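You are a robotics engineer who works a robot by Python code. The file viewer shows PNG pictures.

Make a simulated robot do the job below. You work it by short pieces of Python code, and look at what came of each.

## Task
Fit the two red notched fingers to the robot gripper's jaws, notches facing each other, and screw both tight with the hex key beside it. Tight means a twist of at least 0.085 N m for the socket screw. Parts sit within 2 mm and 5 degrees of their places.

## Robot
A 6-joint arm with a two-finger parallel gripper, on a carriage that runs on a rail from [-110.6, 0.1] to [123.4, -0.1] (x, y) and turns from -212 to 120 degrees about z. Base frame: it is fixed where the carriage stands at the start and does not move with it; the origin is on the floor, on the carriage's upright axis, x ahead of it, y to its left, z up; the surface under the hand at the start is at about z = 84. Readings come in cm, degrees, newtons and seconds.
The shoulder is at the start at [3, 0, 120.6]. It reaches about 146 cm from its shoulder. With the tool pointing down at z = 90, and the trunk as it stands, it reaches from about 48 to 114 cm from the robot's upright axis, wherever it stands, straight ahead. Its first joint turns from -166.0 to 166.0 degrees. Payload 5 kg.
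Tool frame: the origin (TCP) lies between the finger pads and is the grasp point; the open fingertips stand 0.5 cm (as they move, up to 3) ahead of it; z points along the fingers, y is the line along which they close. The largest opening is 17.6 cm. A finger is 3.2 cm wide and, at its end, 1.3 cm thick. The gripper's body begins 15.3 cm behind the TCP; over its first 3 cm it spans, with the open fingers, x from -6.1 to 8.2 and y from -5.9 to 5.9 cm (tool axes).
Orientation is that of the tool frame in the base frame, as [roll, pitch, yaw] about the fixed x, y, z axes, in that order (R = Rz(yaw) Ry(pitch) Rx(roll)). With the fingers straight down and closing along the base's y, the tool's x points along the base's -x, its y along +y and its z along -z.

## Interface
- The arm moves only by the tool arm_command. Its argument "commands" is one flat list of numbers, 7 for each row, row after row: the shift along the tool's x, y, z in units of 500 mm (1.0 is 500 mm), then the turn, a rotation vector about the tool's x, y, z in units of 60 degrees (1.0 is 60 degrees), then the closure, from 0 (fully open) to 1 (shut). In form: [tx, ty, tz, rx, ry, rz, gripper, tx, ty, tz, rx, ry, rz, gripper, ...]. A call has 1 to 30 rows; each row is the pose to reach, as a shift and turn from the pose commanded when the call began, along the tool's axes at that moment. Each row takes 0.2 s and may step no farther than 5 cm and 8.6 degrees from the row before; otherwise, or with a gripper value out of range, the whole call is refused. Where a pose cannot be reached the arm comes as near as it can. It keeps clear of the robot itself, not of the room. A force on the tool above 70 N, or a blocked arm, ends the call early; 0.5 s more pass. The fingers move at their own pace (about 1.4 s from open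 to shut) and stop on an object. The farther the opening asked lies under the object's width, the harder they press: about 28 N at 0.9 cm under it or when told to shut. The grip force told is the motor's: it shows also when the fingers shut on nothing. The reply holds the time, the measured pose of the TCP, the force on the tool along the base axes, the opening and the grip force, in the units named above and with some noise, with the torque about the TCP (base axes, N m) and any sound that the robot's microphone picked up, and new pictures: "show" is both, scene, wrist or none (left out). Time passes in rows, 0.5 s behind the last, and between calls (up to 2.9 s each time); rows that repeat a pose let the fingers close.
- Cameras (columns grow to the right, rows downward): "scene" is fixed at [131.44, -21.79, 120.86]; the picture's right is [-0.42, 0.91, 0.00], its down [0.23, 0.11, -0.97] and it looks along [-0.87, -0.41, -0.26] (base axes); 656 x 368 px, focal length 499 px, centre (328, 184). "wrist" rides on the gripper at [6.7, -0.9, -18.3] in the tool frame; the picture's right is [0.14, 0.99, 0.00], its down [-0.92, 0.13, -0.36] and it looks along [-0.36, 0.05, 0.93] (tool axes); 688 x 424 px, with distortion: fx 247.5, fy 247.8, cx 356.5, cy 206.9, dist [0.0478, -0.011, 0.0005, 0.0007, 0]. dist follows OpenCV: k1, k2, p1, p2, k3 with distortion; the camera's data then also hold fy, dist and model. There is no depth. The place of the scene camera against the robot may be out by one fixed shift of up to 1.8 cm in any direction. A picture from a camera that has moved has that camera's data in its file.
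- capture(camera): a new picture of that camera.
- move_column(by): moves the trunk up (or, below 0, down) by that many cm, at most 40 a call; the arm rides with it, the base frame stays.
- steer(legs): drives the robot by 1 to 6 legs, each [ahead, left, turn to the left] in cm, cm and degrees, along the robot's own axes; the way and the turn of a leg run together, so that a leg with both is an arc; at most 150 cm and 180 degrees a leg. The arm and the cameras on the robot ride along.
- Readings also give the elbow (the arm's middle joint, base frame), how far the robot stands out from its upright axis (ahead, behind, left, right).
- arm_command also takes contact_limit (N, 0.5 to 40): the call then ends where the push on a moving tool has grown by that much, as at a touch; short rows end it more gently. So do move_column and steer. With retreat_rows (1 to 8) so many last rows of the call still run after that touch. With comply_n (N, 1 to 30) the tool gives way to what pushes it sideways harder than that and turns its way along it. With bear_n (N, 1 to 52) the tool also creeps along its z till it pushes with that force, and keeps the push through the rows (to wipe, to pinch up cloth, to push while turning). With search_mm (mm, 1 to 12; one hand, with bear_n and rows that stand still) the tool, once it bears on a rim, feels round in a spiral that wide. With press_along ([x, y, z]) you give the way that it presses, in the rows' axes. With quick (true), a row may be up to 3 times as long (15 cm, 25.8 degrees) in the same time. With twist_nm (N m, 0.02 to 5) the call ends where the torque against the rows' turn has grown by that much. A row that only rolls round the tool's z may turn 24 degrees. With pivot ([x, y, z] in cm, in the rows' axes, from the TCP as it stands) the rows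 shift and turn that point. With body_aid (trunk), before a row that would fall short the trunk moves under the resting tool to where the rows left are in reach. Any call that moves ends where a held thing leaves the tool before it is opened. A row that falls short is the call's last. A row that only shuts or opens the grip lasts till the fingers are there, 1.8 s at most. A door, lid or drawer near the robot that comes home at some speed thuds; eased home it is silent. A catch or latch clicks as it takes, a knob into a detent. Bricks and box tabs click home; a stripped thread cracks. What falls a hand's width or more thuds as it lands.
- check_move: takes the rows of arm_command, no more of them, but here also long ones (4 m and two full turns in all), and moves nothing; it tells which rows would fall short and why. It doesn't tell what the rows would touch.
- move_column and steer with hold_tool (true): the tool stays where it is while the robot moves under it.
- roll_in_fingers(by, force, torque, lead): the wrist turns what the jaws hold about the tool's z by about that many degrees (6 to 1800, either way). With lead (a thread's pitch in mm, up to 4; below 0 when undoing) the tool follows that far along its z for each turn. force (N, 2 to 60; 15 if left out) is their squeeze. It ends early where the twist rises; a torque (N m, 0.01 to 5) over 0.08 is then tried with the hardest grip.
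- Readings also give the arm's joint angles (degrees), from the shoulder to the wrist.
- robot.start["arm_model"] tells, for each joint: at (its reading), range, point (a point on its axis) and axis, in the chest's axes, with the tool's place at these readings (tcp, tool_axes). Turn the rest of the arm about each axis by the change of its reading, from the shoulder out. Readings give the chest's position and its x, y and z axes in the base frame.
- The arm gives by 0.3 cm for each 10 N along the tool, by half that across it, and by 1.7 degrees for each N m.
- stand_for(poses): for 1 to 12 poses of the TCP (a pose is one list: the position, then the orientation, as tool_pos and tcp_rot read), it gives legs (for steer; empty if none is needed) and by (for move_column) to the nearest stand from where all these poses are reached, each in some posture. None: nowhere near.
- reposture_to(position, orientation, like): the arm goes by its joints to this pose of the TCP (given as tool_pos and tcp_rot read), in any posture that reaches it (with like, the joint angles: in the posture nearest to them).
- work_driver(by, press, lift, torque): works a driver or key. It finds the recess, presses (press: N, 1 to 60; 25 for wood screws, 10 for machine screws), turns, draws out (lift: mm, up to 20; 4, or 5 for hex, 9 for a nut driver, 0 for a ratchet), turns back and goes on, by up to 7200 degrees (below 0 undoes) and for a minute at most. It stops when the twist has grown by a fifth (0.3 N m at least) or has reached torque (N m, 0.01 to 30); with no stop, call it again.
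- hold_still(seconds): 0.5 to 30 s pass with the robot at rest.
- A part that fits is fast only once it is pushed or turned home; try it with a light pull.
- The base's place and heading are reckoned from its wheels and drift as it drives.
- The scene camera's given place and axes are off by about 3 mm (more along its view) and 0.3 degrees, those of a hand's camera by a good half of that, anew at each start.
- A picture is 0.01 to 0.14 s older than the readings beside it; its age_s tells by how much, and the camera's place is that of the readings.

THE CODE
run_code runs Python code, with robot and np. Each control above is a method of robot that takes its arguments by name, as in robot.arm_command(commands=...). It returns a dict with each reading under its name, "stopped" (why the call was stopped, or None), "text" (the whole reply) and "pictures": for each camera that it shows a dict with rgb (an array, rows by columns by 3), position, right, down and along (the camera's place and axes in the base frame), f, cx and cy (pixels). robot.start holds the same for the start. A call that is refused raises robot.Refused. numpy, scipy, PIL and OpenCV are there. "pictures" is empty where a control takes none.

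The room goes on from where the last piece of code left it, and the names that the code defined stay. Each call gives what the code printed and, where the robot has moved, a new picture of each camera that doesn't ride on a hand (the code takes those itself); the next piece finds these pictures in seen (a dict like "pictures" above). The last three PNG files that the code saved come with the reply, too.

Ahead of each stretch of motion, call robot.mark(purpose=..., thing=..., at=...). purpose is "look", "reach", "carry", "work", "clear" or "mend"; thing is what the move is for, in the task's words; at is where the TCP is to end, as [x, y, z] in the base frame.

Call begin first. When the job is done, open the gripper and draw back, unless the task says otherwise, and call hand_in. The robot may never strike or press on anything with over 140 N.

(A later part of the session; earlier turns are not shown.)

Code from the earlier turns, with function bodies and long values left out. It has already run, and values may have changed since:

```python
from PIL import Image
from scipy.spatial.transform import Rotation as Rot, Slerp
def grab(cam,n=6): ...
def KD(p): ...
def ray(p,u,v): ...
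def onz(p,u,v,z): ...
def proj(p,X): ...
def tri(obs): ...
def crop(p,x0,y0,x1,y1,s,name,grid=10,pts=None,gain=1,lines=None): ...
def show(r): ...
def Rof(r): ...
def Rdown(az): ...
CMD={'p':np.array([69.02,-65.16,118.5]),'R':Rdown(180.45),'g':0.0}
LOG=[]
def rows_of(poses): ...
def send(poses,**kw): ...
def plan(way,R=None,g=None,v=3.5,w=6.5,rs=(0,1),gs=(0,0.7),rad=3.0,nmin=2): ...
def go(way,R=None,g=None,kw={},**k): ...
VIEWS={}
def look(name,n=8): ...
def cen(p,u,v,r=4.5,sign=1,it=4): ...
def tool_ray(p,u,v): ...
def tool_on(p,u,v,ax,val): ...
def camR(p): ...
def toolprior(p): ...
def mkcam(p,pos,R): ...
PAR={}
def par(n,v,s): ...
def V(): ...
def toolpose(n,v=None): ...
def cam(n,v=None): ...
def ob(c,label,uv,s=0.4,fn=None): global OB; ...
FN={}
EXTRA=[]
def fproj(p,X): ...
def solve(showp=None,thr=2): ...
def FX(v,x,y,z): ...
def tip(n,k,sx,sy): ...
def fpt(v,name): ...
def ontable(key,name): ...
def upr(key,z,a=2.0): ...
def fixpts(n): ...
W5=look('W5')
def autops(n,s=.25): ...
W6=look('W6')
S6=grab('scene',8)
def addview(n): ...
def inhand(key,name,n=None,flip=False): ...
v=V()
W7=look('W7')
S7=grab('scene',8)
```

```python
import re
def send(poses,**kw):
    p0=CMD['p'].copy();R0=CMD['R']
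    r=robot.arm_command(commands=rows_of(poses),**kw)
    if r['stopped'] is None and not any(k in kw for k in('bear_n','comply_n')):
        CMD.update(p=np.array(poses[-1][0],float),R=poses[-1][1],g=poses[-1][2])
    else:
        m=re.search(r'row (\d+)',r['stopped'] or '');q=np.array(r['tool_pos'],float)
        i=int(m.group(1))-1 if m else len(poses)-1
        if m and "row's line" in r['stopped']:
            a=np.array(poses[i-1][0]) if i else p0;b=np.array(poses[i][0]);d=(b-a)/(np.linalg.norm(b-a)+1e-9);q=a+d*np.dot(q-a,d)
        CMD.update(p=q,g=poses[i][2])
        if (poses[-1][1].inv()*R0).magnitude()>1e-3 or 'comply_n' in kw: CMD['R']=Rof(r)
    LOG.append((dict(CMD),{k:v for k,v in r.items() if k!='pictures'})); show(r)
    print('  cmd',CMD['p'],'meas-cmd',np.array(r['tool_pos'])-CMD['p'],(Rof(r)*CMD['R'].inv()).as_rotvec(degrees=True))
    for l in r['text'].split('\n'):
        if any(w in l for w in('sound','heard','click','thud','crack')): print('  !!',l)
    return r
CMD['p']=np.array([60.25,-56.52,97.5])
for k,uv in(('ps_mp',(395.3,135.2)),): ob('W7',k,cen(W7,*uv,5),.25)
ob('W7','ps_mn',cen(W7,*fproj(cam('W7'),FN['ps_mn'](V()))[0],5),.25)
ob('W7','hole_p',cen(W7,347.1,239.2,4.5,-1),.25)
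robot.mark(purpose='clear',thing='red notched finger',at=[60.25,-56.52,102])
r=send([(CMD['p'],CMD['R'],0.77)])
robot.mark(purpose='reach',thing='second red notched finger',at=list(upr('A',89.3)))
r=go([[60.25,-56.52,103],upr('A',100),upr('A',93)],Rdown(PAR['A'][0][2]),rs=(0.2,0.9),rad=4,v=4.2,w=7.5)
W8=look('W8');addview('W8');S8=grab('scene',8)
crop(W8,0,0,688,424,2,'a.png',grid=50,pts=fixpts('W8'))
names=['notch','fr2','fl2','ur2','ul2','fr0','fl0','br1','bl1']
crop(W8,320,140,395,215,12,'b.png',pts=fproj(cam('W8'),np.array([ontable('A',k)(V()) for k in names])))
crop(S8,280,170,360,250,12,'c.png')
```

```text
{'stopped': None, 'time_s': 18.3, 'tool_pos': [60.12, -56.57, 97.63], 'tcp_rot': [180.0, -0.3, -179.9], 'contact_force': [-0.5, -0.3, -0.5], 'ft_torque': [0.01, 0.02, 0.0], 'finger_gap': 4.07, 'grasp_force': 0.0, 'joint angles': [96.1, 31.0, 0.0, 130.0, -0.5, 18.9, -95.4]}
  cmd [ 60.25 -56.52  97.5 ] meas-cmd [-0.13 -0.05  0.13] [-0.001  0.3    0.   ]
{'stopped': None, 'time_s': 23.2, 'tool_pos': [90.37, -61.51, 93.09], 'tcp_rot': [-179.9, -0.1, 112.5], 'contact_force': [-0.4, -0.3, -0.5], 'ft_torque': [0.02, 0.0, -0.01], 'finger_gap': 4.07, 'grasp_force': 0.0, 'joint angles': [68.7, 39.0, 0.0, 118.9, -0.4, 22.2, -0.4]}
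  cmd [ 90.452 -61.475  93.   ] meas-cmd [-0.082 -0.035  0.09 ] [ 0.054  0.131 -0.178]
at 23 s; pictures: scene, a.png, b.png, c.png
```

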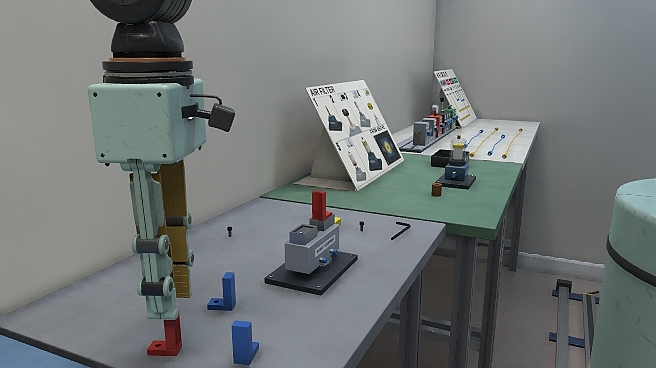

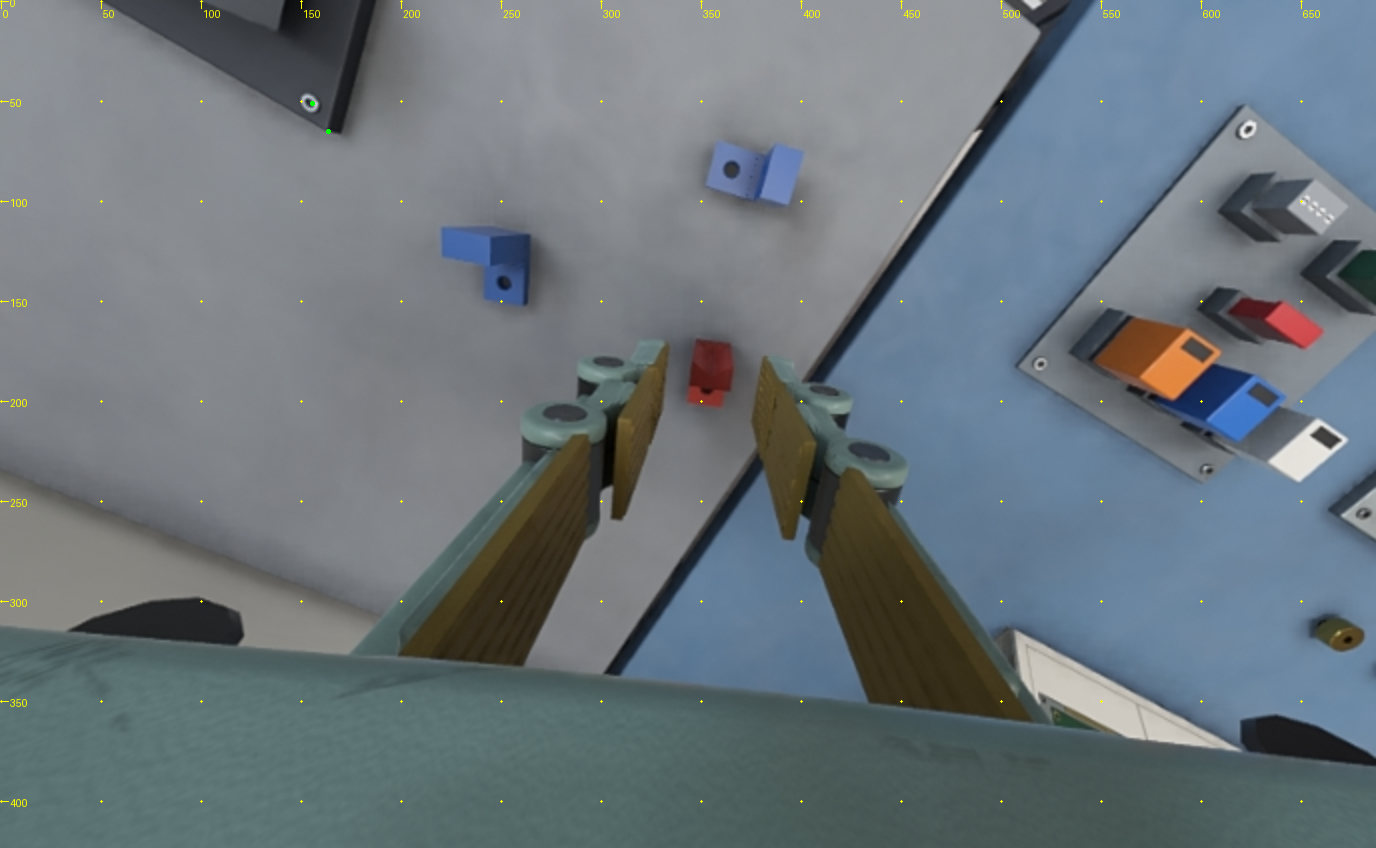

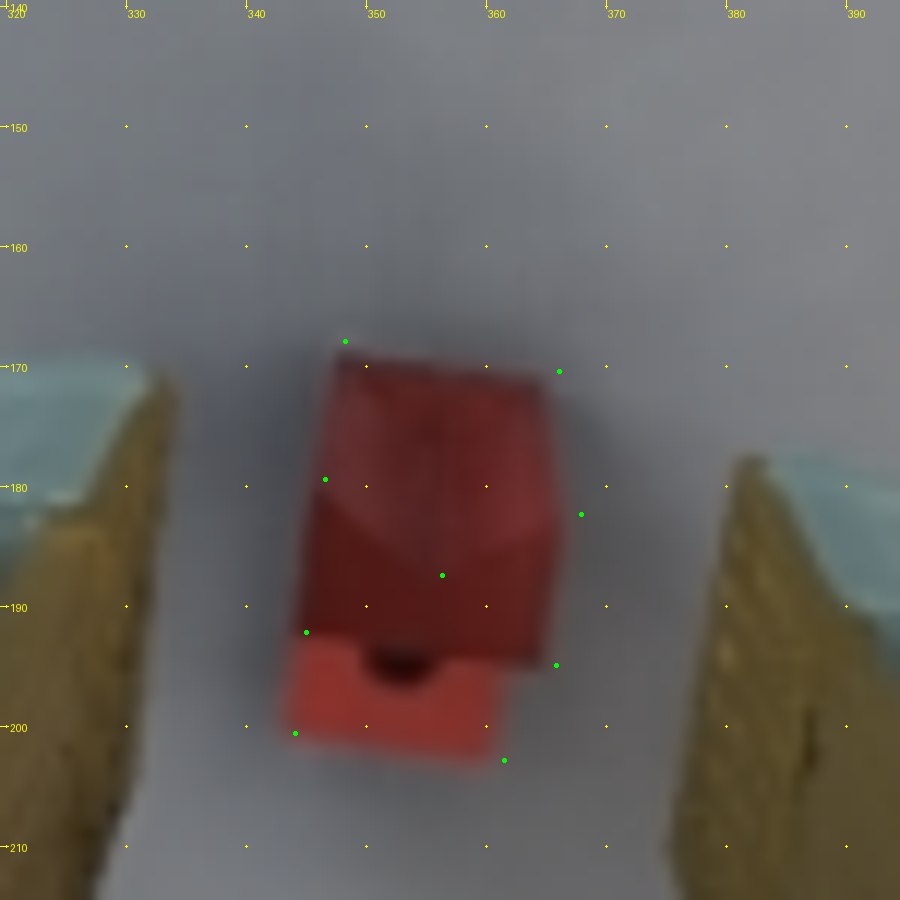

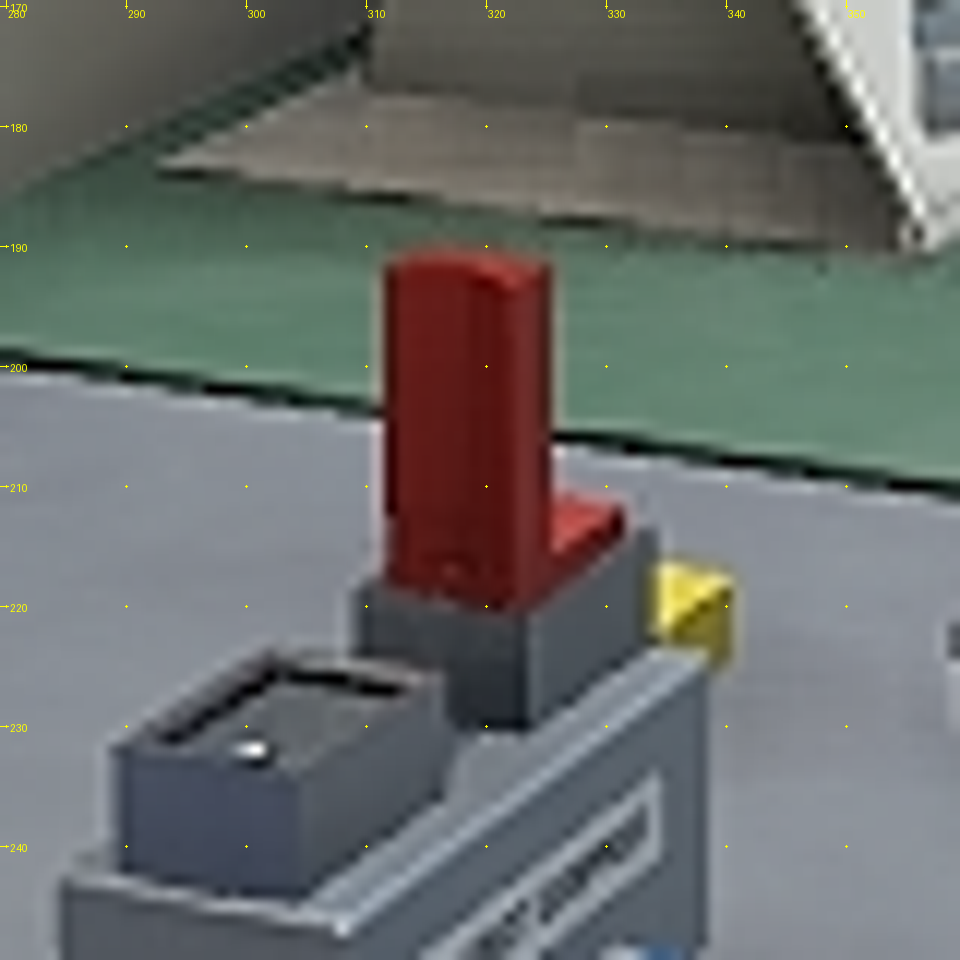

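```python
ob('W8','ps_pn',cen(W8,154.6,50.8,6.5),.3);ob('W8','bluehole',cen(W8,251.8,141.3,5,-1),.3)
for k,uv in {'fl0':(347.4,168.4),'fr0':(365,171),'ul2':(343.7,192.6),'ur2':(364.5,195.3),'bl1':(342.7,201),'br1':(360.4,203.5),'notch':(355.2,187.7)}.items(): ob('W8','A'+k,uv,.45,ontable('A',k))
solve(['A','fix','m_p','m_r','v_W8','table'])
t=upr('A',89.3)
robot.mark(purpose='reach',thing='second red notched finger',at=list(t))
ps=plan([t],Rdown(PAR['A'][0][2]),v=1.5)
r=send(ps+[(t,ps[-1][1],1.0)])
W9=look('W9');addview('W9')
crop(W9,315,150,400,235,10,'a.png')
if 1.8<r['finger_gap']<2.15:
    robot.mark(purpose='carry',thing='second red notched finger',at=[64.6,-56.52,97.5])
    r=go([[t[0],t[1],100.5],[64.6,-56.52,100.5],[64.6,-56.52,98.5]],Rdown(180.1),rs=(0.1,0.85),rad=6,v=4,w=7.5)
    W10=look('W10');addview('W10');S10=grab('scene',8)
    crop(W10,300,70,420,250,6,'b.png',pts=fixpts('W10'))
    crop(S10,275,180,355,260,12,'c.png')
```

```text
m_p [ 0.092 -0.003 -0.057] +- [0.037 0.034 0.066]
m_r [-0.053 -0.153 -0.052] +- [0.069 0.081 0.093]
fix [ 62.386 -56.524   0.066] +- [0.035 0.032 0.104]
table [83.896] +- [0.085]
A [ 91.172 -63.354 112.458] +- [0.054 0.047 0.435]
v_W8 [ 0.046  0.032 -0.015  0.016 -0.01   0.081] +- [0.046 0.043 0.047 0.123 0.111 0.088]
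  res S Bul2 [-1.021  0.046]
chi2 130.09847543466933 n 348
{'stopped': None, 'time_s': 25.2, 'tool_pos': [90.4, -61.57, 89.43], 'tcp_rot': [-179.9, -0.1, 112.5], 'contact_force': [0.4, -0.6, 0.2], 'ft_torque': [-0.03, -0.01, 0.04], 'finger_gap': 2.0, 'grasp_force': 27.8, 'joint angles': [68.7, 42.0, 0.0, 119.2, -0.4, 18.9, -0.3]}
  cmd [ 90.408 -61.506  89.3  ] meas-cmd [-0.008 -0.064  0.13 ] [0.054 0.131 0.042]
{'stopped': None, 'time_s': 29.8, 'tool_pos': [64.43, -56.58, 98.71], 'tcp_rot': [179.9, 0.1, -180.0], 'contact_force': [1.3, 0.9, -0.3], 'ft_torque': [-0.03, -0.01, -0.04], 'finger_gap': 2.0, 'grasp_force': 27.8, 'joint angles': [91.9, 29.9, 0.0, 130.0, 0.2, 20.1, -91.7]}
  cmd [ 64.6  -56.52  98.5 ] meas-cmd [-0.17 -0.06  0.21] [ 0.1 -0.1 -0.1]
at 30 s; pictures: scene, a.png, b.png, c.png
```

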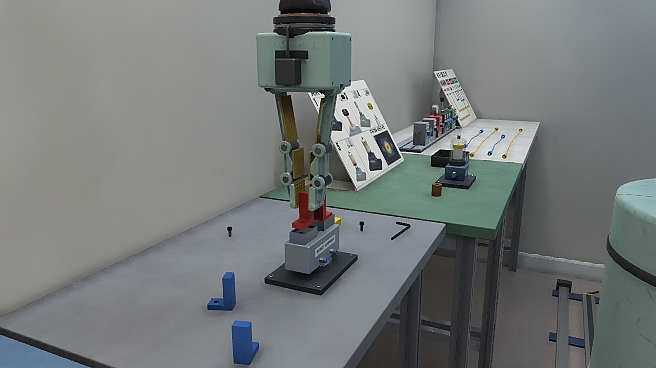

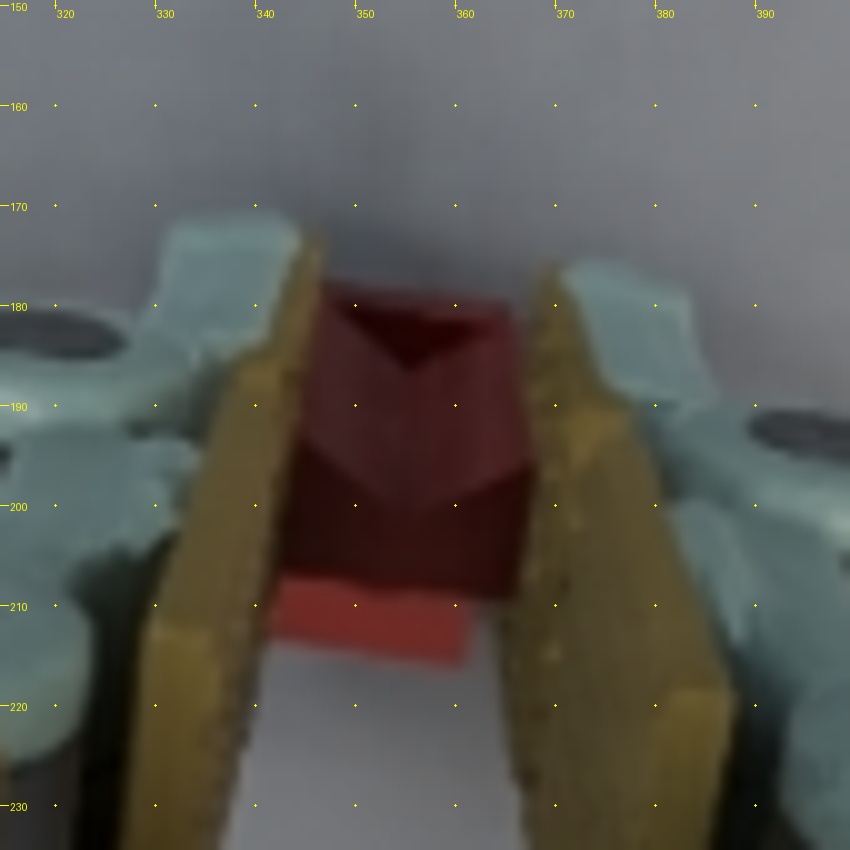

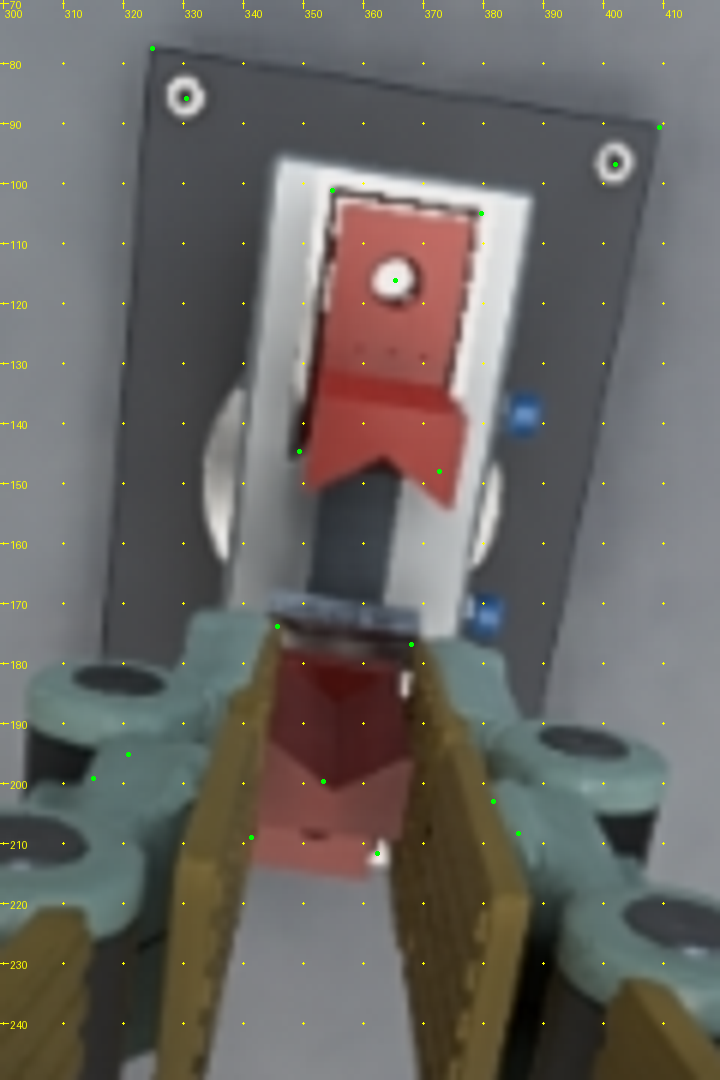

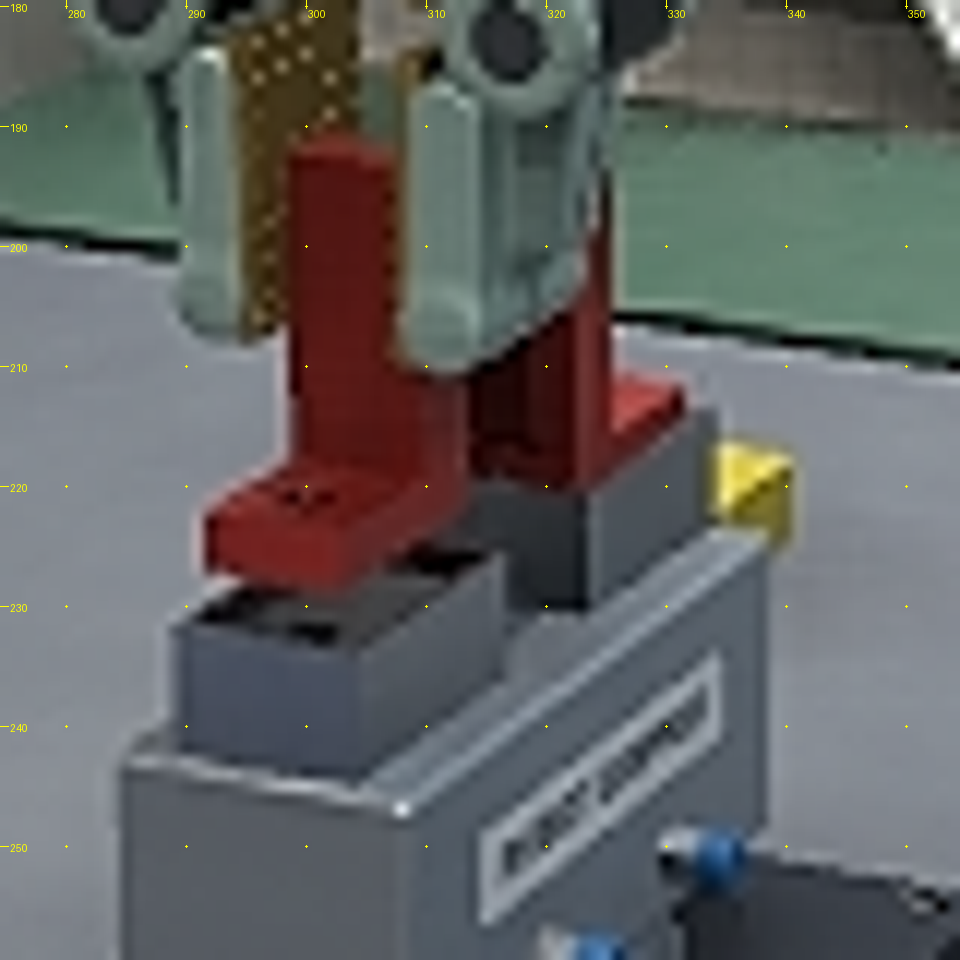

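```python
ob('W10','ps_mn',cen(W10,330.3,85.3,5.3),.2);ob('W10','ps_mp',cen(W10,402,96.6,5.3),.2)
ob('W10','hole_m',(365,115.8),.4);ob('W10','pk_mno',(354.6,100.6),.5);ob('W10','pk_mpo',(379.8,104.5),.5)
ob('W9','bluehole',cen(W9,*fproj(cam('W9'),V()['bluehole'])[0],5.5,-1),.3)
par('hA',[-2,0,5.45,0,0],np.array([.3,.05,.3,.5,.5]))
for k,uv in {'fl0':(346.6,177),'fr0':(366,179.7),'ul2':(342.2,206.9),'ur2':(366.3,209.8),'bl1':(341.2,213.6),'br1':(361,216.4),'notch':(355.4,201),'fl2':(344.3,192.6),'fr2':(368.2,195.6)}.items(): ob('T','hA'+k,uv,.45,inhand('hA',k,flip=True))
for k,uv in {'bl0':(291.4,227.3),'br0':(302.7,229),'bl1':(291.2,222.6),'ul2':(298.3,192.3)}.items(): ob('S','hA'+k,uv,.6,inhand('hA',k,'W10',True))
EXTRA.append(lambda v:(inhand('hA',[1,0,0],'W9',True)(v)[2]-v['table'][0])/0.03)
solve(['hA','fd','fix','hole','table','m_p','m_r','v_W9','v_W10','A'])
v=V();print('hole of finger',inhand('hA',[0,0,0],'W10',True)(v),'front',inhand('hA',[2.6,0,0],'W10',True)(v),'target',FN['hole_p'](v))
print('at pick',inhand('hA',[0,0,0],'W9',True)(v))
for n in('W7','W8','W9','W10'):
    p,R=toolpose(n);c=VIEWS[n]['cmd'];print(n,p-c['p'],(R*c['R'].inv()).as_rotvec(degrees=True))
```

```text
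m_p [ 0.087 -0.008 -0.066] +- [0.035 0.032 0.065]
m_r [-0.057 -0.134 -0.062] +- [0.065 0.074 0.088]
fix [ 62.377 -56.529   0.078] +- [0.033 0.03  0.097]
hole [ 4.198 92.089] +- [0.016 0.075]
table [83.877] +- [0.079]
fd [-0.99   1.403  2.661  1.005  0.767  4.95   2.033] +- [0.02  0.019 0.02  0.007 0.033 0.03  0.024]
A [ 91.178 -63.357 112.459] +- [0.047 0.043 0.434]
v_W9 [-0.006 -0.009  0.04  -0.007  0.006  0.007] +- [0.043 0.044 0.046 0.129 0.126 0.124]
v_W10 [ 0.028  0.01  -0.022  0.011  0.005 -0.01 ] +- [0.033 0.032 0.046 0.106 0.106 0.105]
hA [-2.135  0.012  5.532  0.147 -0.204] +- [0.039 0.021 0.081 0.339 0.289]
  res S Bul2 [-1.074  0.039]
chi2 139.02421763627873 n 386
hole of finger [ 66.646 -56.573  93.092] front [ 64.046 -56.566  93.081] target [ 66.575 -56.523  92.089]
at pick [ 91.201 -63.419  83.869]
W7 [-0.037  0.021  0.022] [0.039 0.232 0.054]
W8 [-0.047  0.027  0.017] [ 0.07   0.118 -0.067]
W9 [-0.018  0.046  0.107] [0.101 0.181 0.03 ]
W10 [-0.092 -0.068  0.123] [ 0.032 -0.028 -0.104]
at 30 s; pictures: none, as the robot has not moved
```

```python
robot.mark(purpose='carry',thing='second red notched finger',at=[64.52,-56.49,97.6])
r=go([[64.52,-56.49,98.2],[64.52,-56.49,97.3]],v=0.28,rad=.1,kw=dict(contact_limit=5))
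W11=look('W11');S11=grab('scene',8)
crop(W11,315,130,400,250,9,'b.png',pts=fixpts('W11'))
crop(S11,275,180,355,260,12,'c.png')
crop(W11,0,0,688,424,2,'a.png',grid=50,pts=fixpts('W11'))
```

```text
{'stopped': "stopped in row 6: the force on the tool changed by as much as was asked; the commanded pose now lies on the row's line, as far along as the tool got", 'time_s': 31.6, 'tool_pos': [64.31, -56.63, 97.64], 'tcp_rot': [179.9, 0.1, -180.0], 'contact_force': [-0.4, -0.2, 0.1], 'ft_torque': [0.03, -0.01, -0.01], 'finger_gap': 2.0, 'grasp_force': 27.8, 'joint angles': [92.0, 30.9, 0.0, 130.3, 0.3, 19.0, -91.9]}
  cmd [ 64.52 -56.49  97.64] meas-cmd [-0.21 -0.14  0.  ] [ 0.1 -0.1 -0.1]
time_s: 31.6
tool_pos: [64.31, -56.63, 97.64]
tcp_rot: [179.9, 0.1, -180.0]
contact_force: [-0.4, -0.2, 0.1]
ft_torque: [0.03, -0.01, -0.01]
finger_gap: 2.0
grasp_force: 27.8
joint angles: [92.0, 30.9, 0.0, 130.3, 0.3, 19.0, -91.9]
elbow: [64.92, -37.3, 174.2]
joints allow a turn about the tool's z of: [260.0, -80.0]
trunk travel left (down, up): [-17.3, 17.7]
robot x, y, heading: [62.73, -0.37, 0.5]
stands out: [83.6, 196.6, 33.0, 62.5]
chest position: [62.79, 0.04, 120.51]
chest axes: [[1.0, 0.0073, 0.0], [-0.0073, 1.0, 0.0], [0.0, 0.0, 1.0]]
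stopped in row 6: the force on the tool changed by as much as was asked; the commanded pose now lies on the row's line, as far along as the tool got
at 32 s; pictures: scene, b.png, c.png, a.png
```

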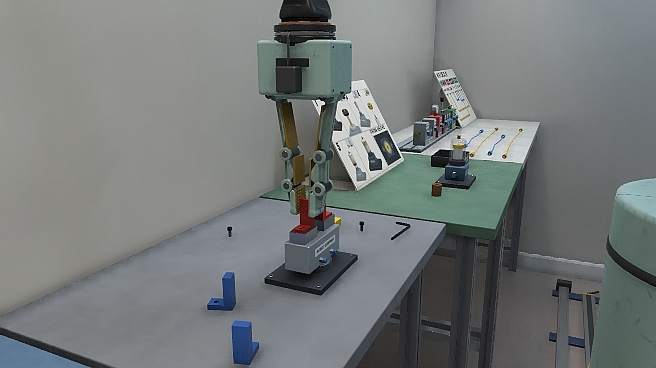

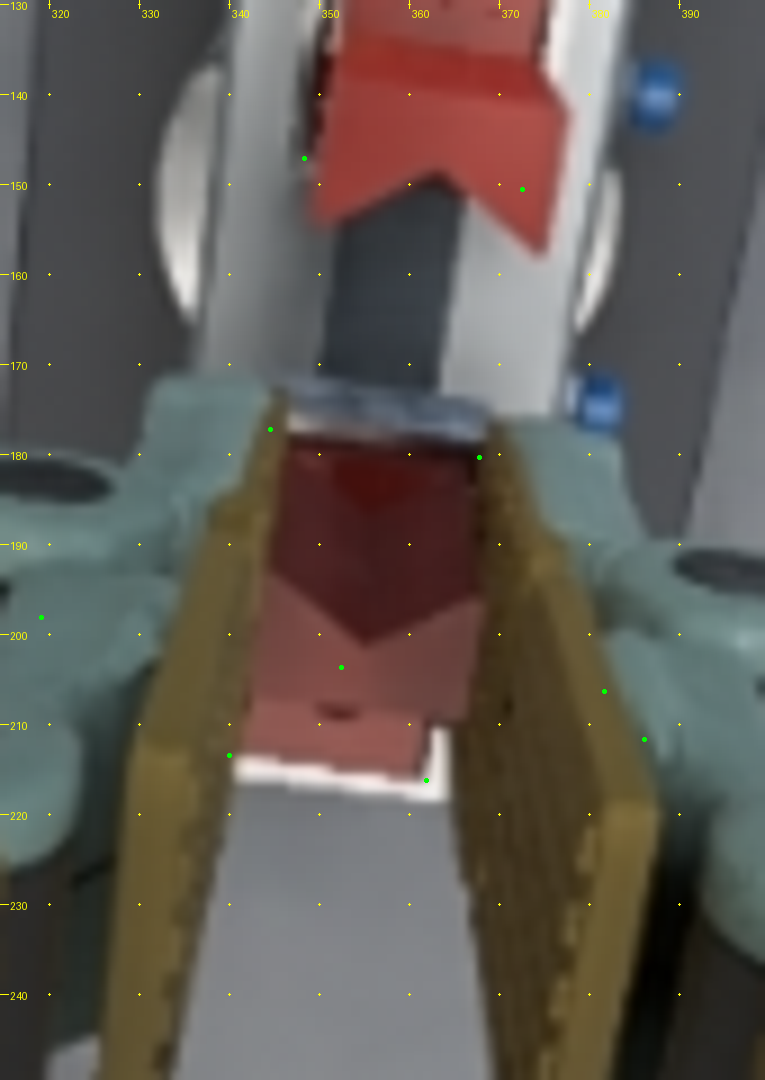

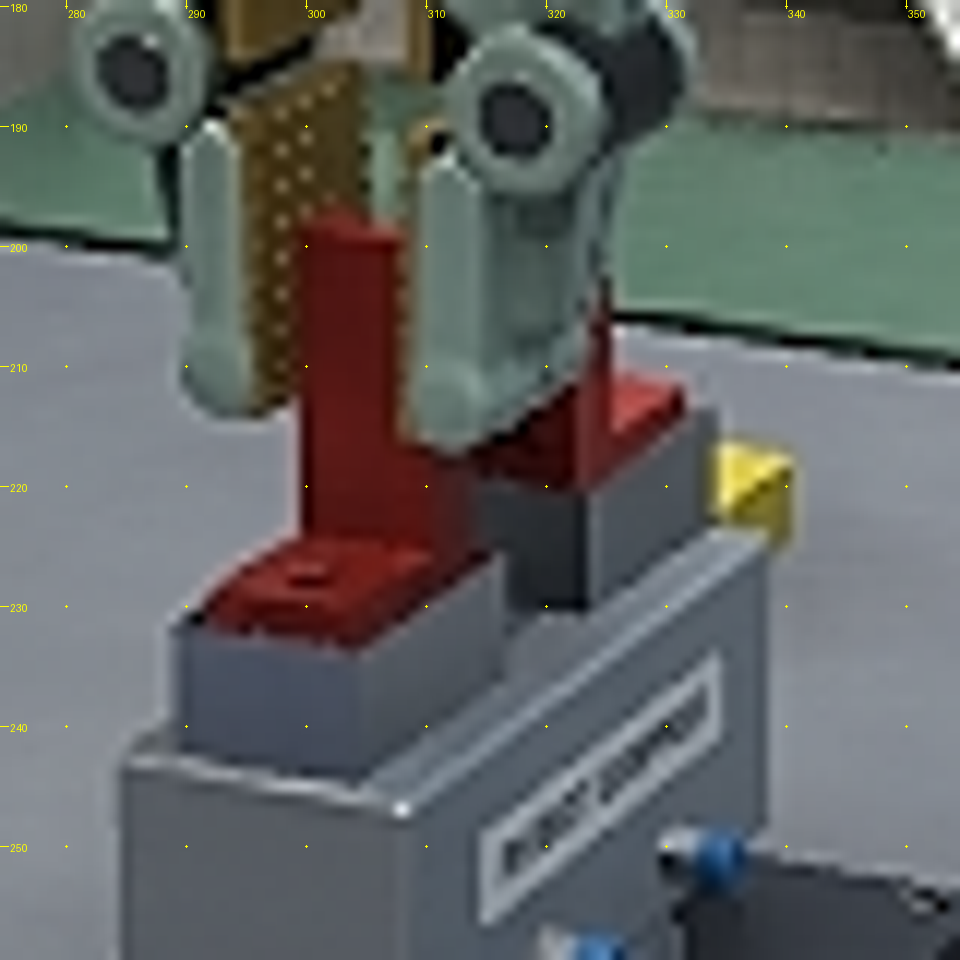

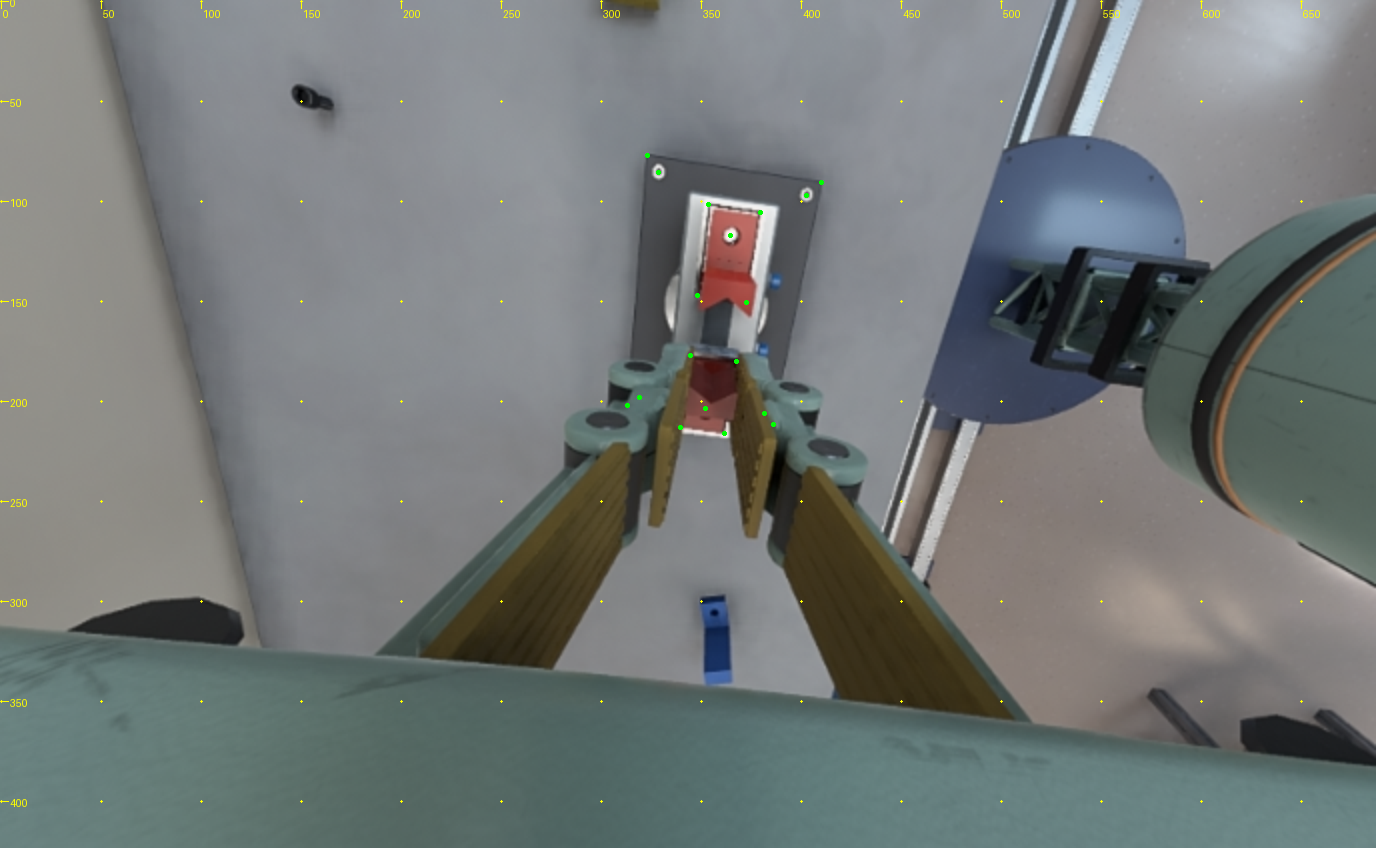

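```python
addview('W11')
for k in('ps_mn','ps_mp'): ob('W11',k,cen(W11,*fproj(cam('W11'),FN[k](V()))[0],5.4),.2)
print('wall',onz(cam('W11'),72,100,83.9),onz(cam('W11'),115,280,83.9))
ims=[]
for n in('W6','W11','W1'):
    u,v_=fproj(cam(n),[55.1,-78.7,85])[0].round().astype(int)
    ims.append(crop(VIEWS[n],u-17,v_-15,u+17,v_+15,12,'t.png',gain=1.8,pts=fproj(cam(n),[[55.1,-78.7,83.9],[55.1,-78.7,85.85]])))
ims.append(crop(S11,213,217,247,247,12,'t.png',gain=1.8,pts=fproj(cam('S'),[[55.1,-78.7,83.9],[55.1,-78.7,85.85]])))
def tile(ims,name):
    o=Image.new('RGB',(sum(i.width for i in ims),max(i.height for i in ims)));x=0
    for i in ims:o.paste(i,(x,0));x+=i.width
    o.save(name)
import os;os.remove('t.png')
tile(ims,'a.png')
crop(W6,285,0,345,65,12,'b.png')
```

```text
wall [ 61.581 -89.705  83.9  ] [ 86.869 -90.081  83.9  ]
at 32 s; pictures: a.png, b.png
```

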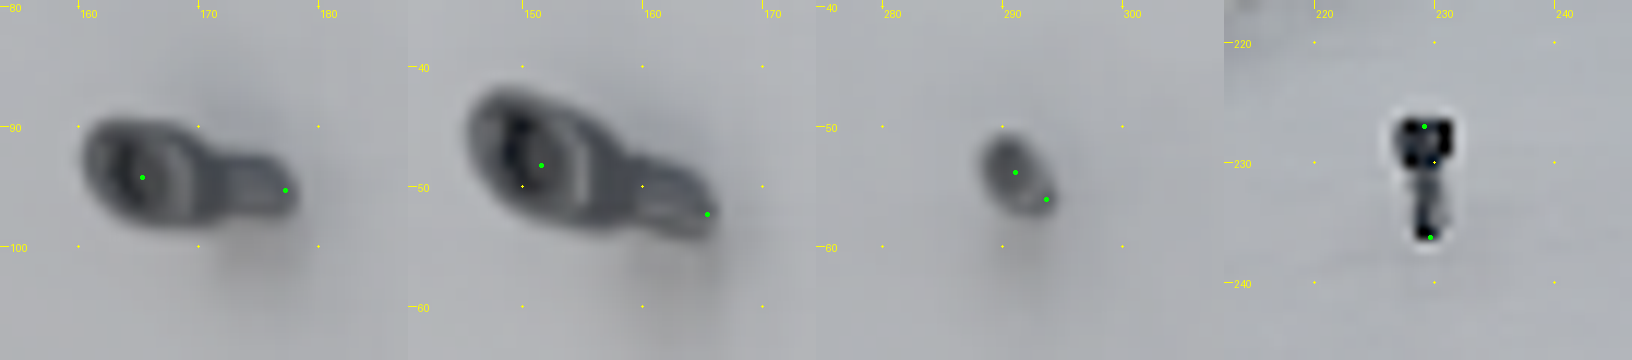

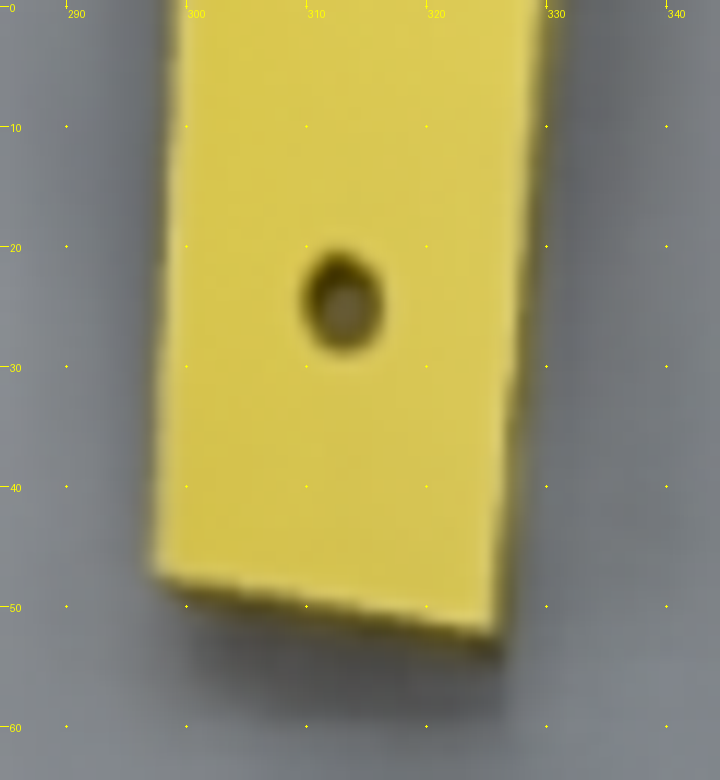

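```python
ob('W6','scr2 top',(164.7,93.6),.5);ob('W11','scr2 top',(150.5,47.2),.5);ob('W1','scr2 top',(290.4,53.4),.5);ob('S','scr2 top',(229.1,226.9),.4)
solve(['scr2 top','table'])
s2=V()['scr2 top']
robot.mark(purpose='clear',thing='second red notched finger',at=[64.52,-56.49,102])
r=send([(CMD['p'],CMD['R'],0.83)])
robot.mark(purpose='reach',thing='socket screw',at=[s2[0]+.55,s2[1],88.2])
r=go([[64.52,-56.49,103.5],[62,-63,102],[s2[0]+.55,s2[1],95],[s2[0]+.55,s2[1],90]],Rdown(180.1),rad=3,v=3.8)
W12=look('W12');addview('W12');S12=grab('scene',8)
crop(W12,325,150,395,215,12,'a.png',pts=fproj(cam('W12'),[s2,[s2[0],s2[1],83.9]]),gain=1.5)
crop(S12,205,195,265,250,12,'b.png')
crop(S12,275,180,355,260,12,'c.png')
```

```text
table [83.874] +- [0.078]
scr2 top [ 55.034 -78.798  85.816] +- [0.061 0.075 0.108]
  res S Bul2 [-1.082  0.043]
chi2 139.9368328483528 n 396
{'stopped': None, 'time_s': 32.2, 'tool_pos': [64.3, -56.62, 97.63], 'tcp_rot': [179.9, 0.1, -180.0], 'contact_force': [0.2, 0.3, 2.1], 'ft_torque': [0.0, 0.01, 0.0], 'finger_gap': 2.99, 'grasp_force': 0.1, 'joint angles': [92.0, 30.9, 0.0, 130.3, 0.3, 18.9, -91.9]}
  cmd [ 64.52 -56.49  97.64] meas-cmd [-0.22 -0.13 -0.01] [ 0.1 -0.1 -0.1]
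{'stopped': None, 'time_s': 35.3, 'tool_pos': [55.56, -78.92, 89.94], 'tcp_rot': [179.8, 0.1, -179.9], 'contact_force': [-0.6, -0.3, -0.2], 'ft_torque': [0.04, -0.03, 0.02], 'finger_gap': 2.99, 'grasp_force': 0.1, 'joint angles': [98.0, 47.8, 0.0, 100.5, 0.1, 31.8, -97.7]}
  cmd [ 55.584 -78.798  90.   ] meas-cmd [-0.024 -0.122 -0.06 ] [ 0.2 -0.1  0. ]
at 35 s; pictures: scene, a.png, b.png, c.png
```

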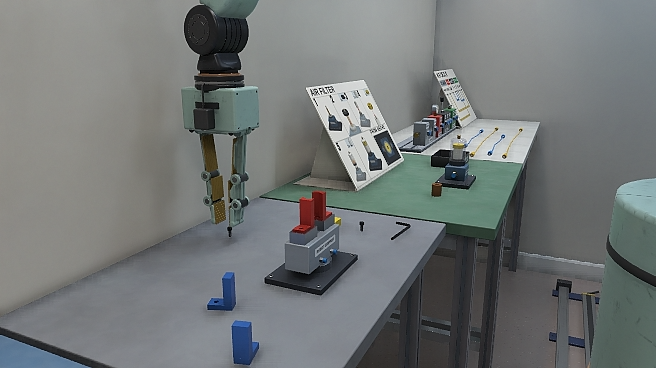

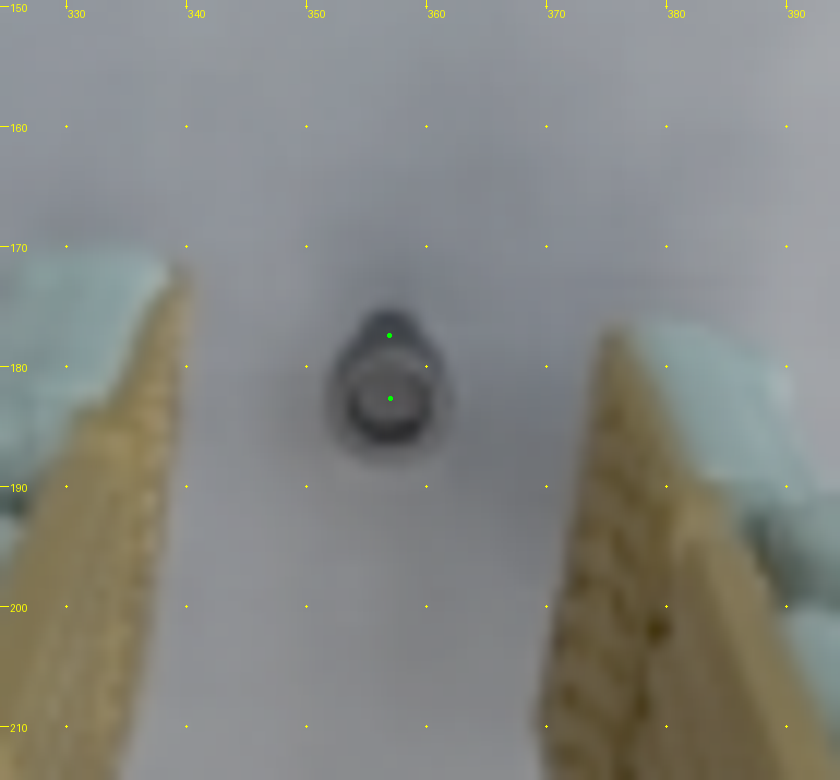

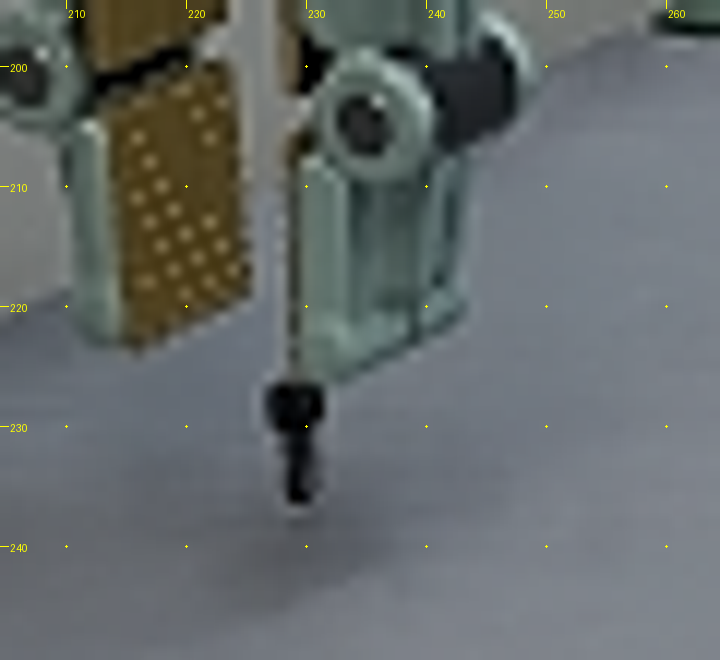

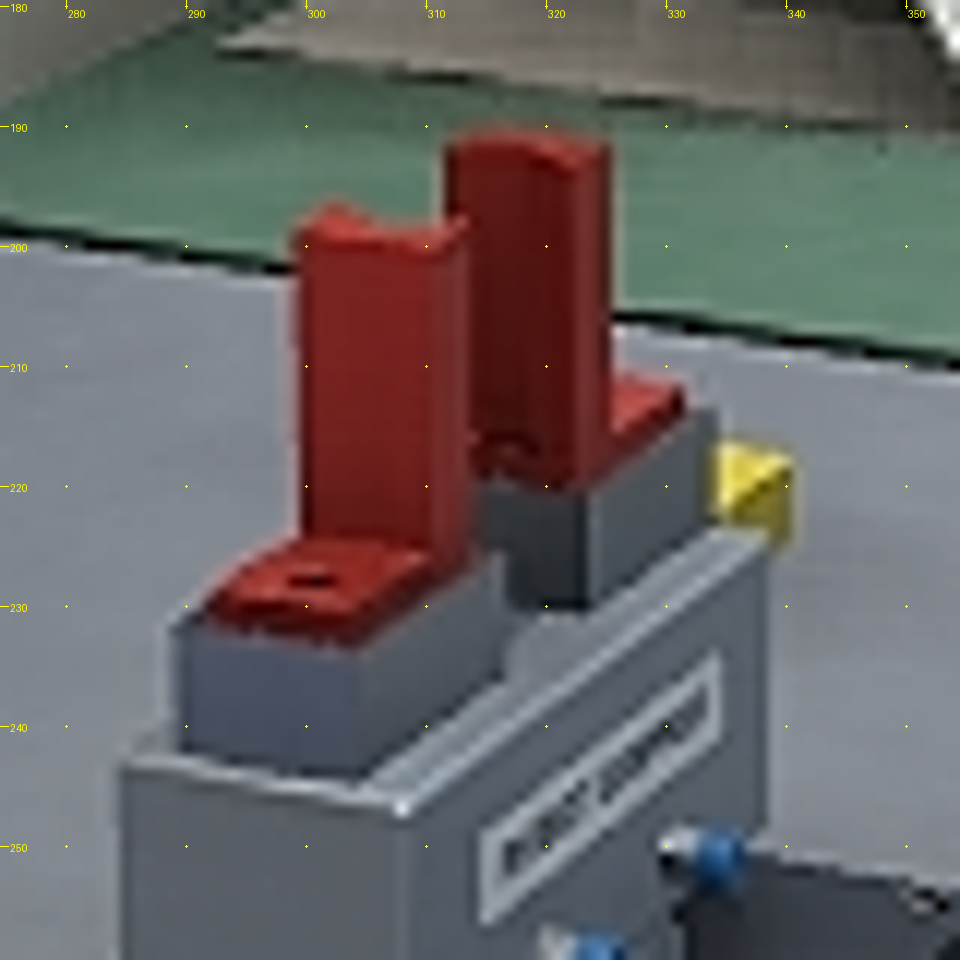

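```python
def tool_pt(u,v_,ax,val):
    c=cam('T');d=ray(c,u,v_);return c['position']+d*(val-c['position'][ax])/d[ax]
q=tool_pt(356.9,183.0,2,toolpose('W12')[0][2]-85.85);print(q,toolpose('W12')[0])
t=CMD['p']+CMD['R'].apply([q[0]-0.55,q[1]-0.01,0]);t[2]=88.22
robot.mark(purpose='reach',thing='socket screw',at=list(t))
ps=plan([t],None,0.89,v=0.7)
r=send(ps+[(t,CMD['R'],0.92),(t,CMD['R'],1.0)])
W13=look('W13');addview('W13');S13=grab('scene',8)
crop(W13,325,150,395,215,12,'a.png',gain=1.5)
crop(S13,205,195,265,250,12,'b.png')
```

```text
[0.487 0.083 4.029] [ 55.538 -78.902  89.879]
{'stopped': None, 'time_s': 37.1, 'tool_pos': [55.62, -78.8, 88.14], 'tcp_rot': [179.8, 0.1, -179.9], 'contact_force': [-0.1, 0.4, 0.3], 'ft_torque': [0.03, -0.01, 0.0], 'finger_gap': 0.96, 'grasp_force': 27.5, 'joint angles': [97.9, 49.0, 0.0, 100.8, 0.1, 30.4, -97.7]}
  cmd [ 55.647 -78.726  88.22 ] meas-cmd [-0.027 -0.074 -0.08 ] [ 0.2 -0.1  0. ]
at 37 s; pictures: scene, a.png, b.png
```

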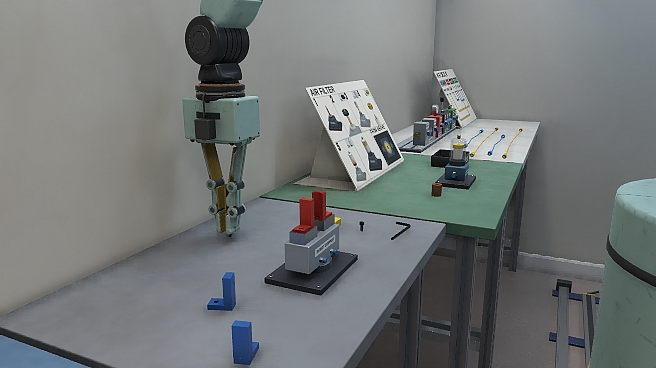

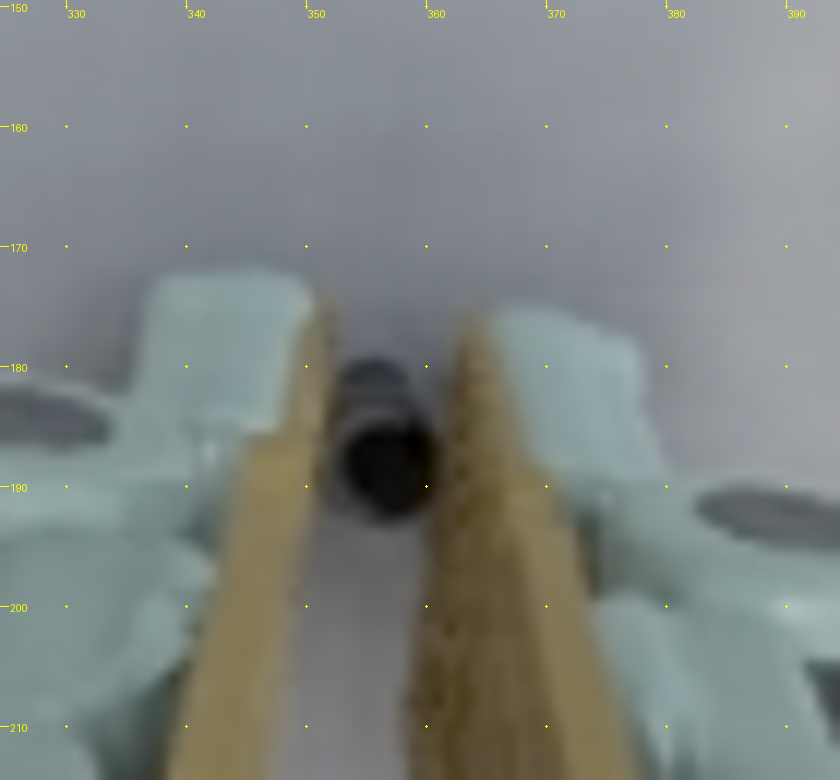

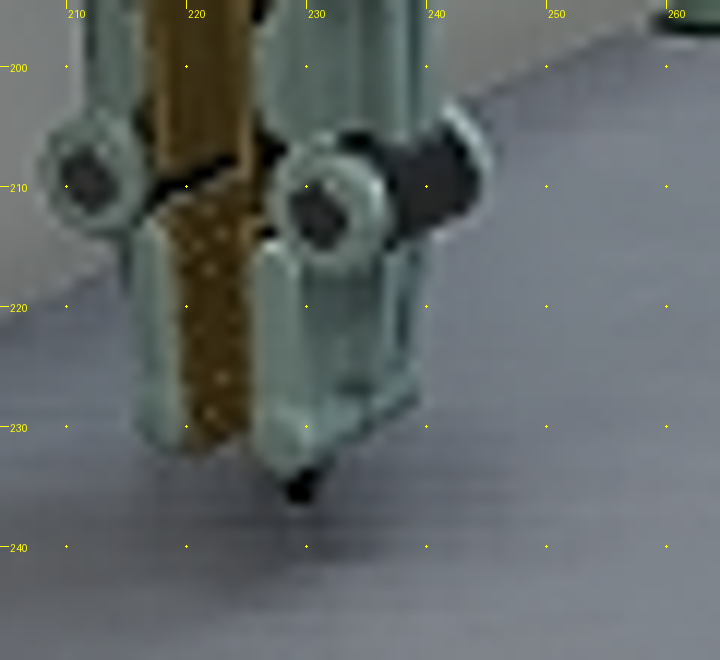

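```python
robot.mark(purpose='carry',thing='socket screw',at=[67.13,-56.52,96.3])
r=go([[55.65,-78.7,94],[69.5,-60.5,100.5],[67.2,-56.52,99.2],[67.2,-56.52,97.7]],rad=4,v=3.5)
W14=look('W14');addview('W14');S14=grab('scene',8)
crop(W14,325,150,395,215,12,'a.png',gain=1.5,pts=fixpts('W14'))
crop(S14,275,190,345,250,12,'b.png')
crop(W14,300,30,430,190,6,'c.png',pts=fixpts('W14'))
```

```text
{'stopped': None, 'time_s': 40.2, 'tool_pos': [67.21, -56.66, 97.78], 'tcp_rot': [179.8, 0.1, -179.9], 'contact_force': [0.1, 0.6, 0.1], 'ft_torque': [-0.02, -0.01, 0.0], 'finger_gap': 0.96, 'grasp_force': 27.4, 'joint angles': [89.2, 30.8, 0.0, 130.1, 0.3, 19.3, -89.2]}
  cmd [ 67.2  -56.52  97.7 ] meas-cmd [ 0.01 -0.14  0.08] [ 0.2 -0.1  0. ]
at 40 s; pictures: scene, a.png, b.png, c.png
```

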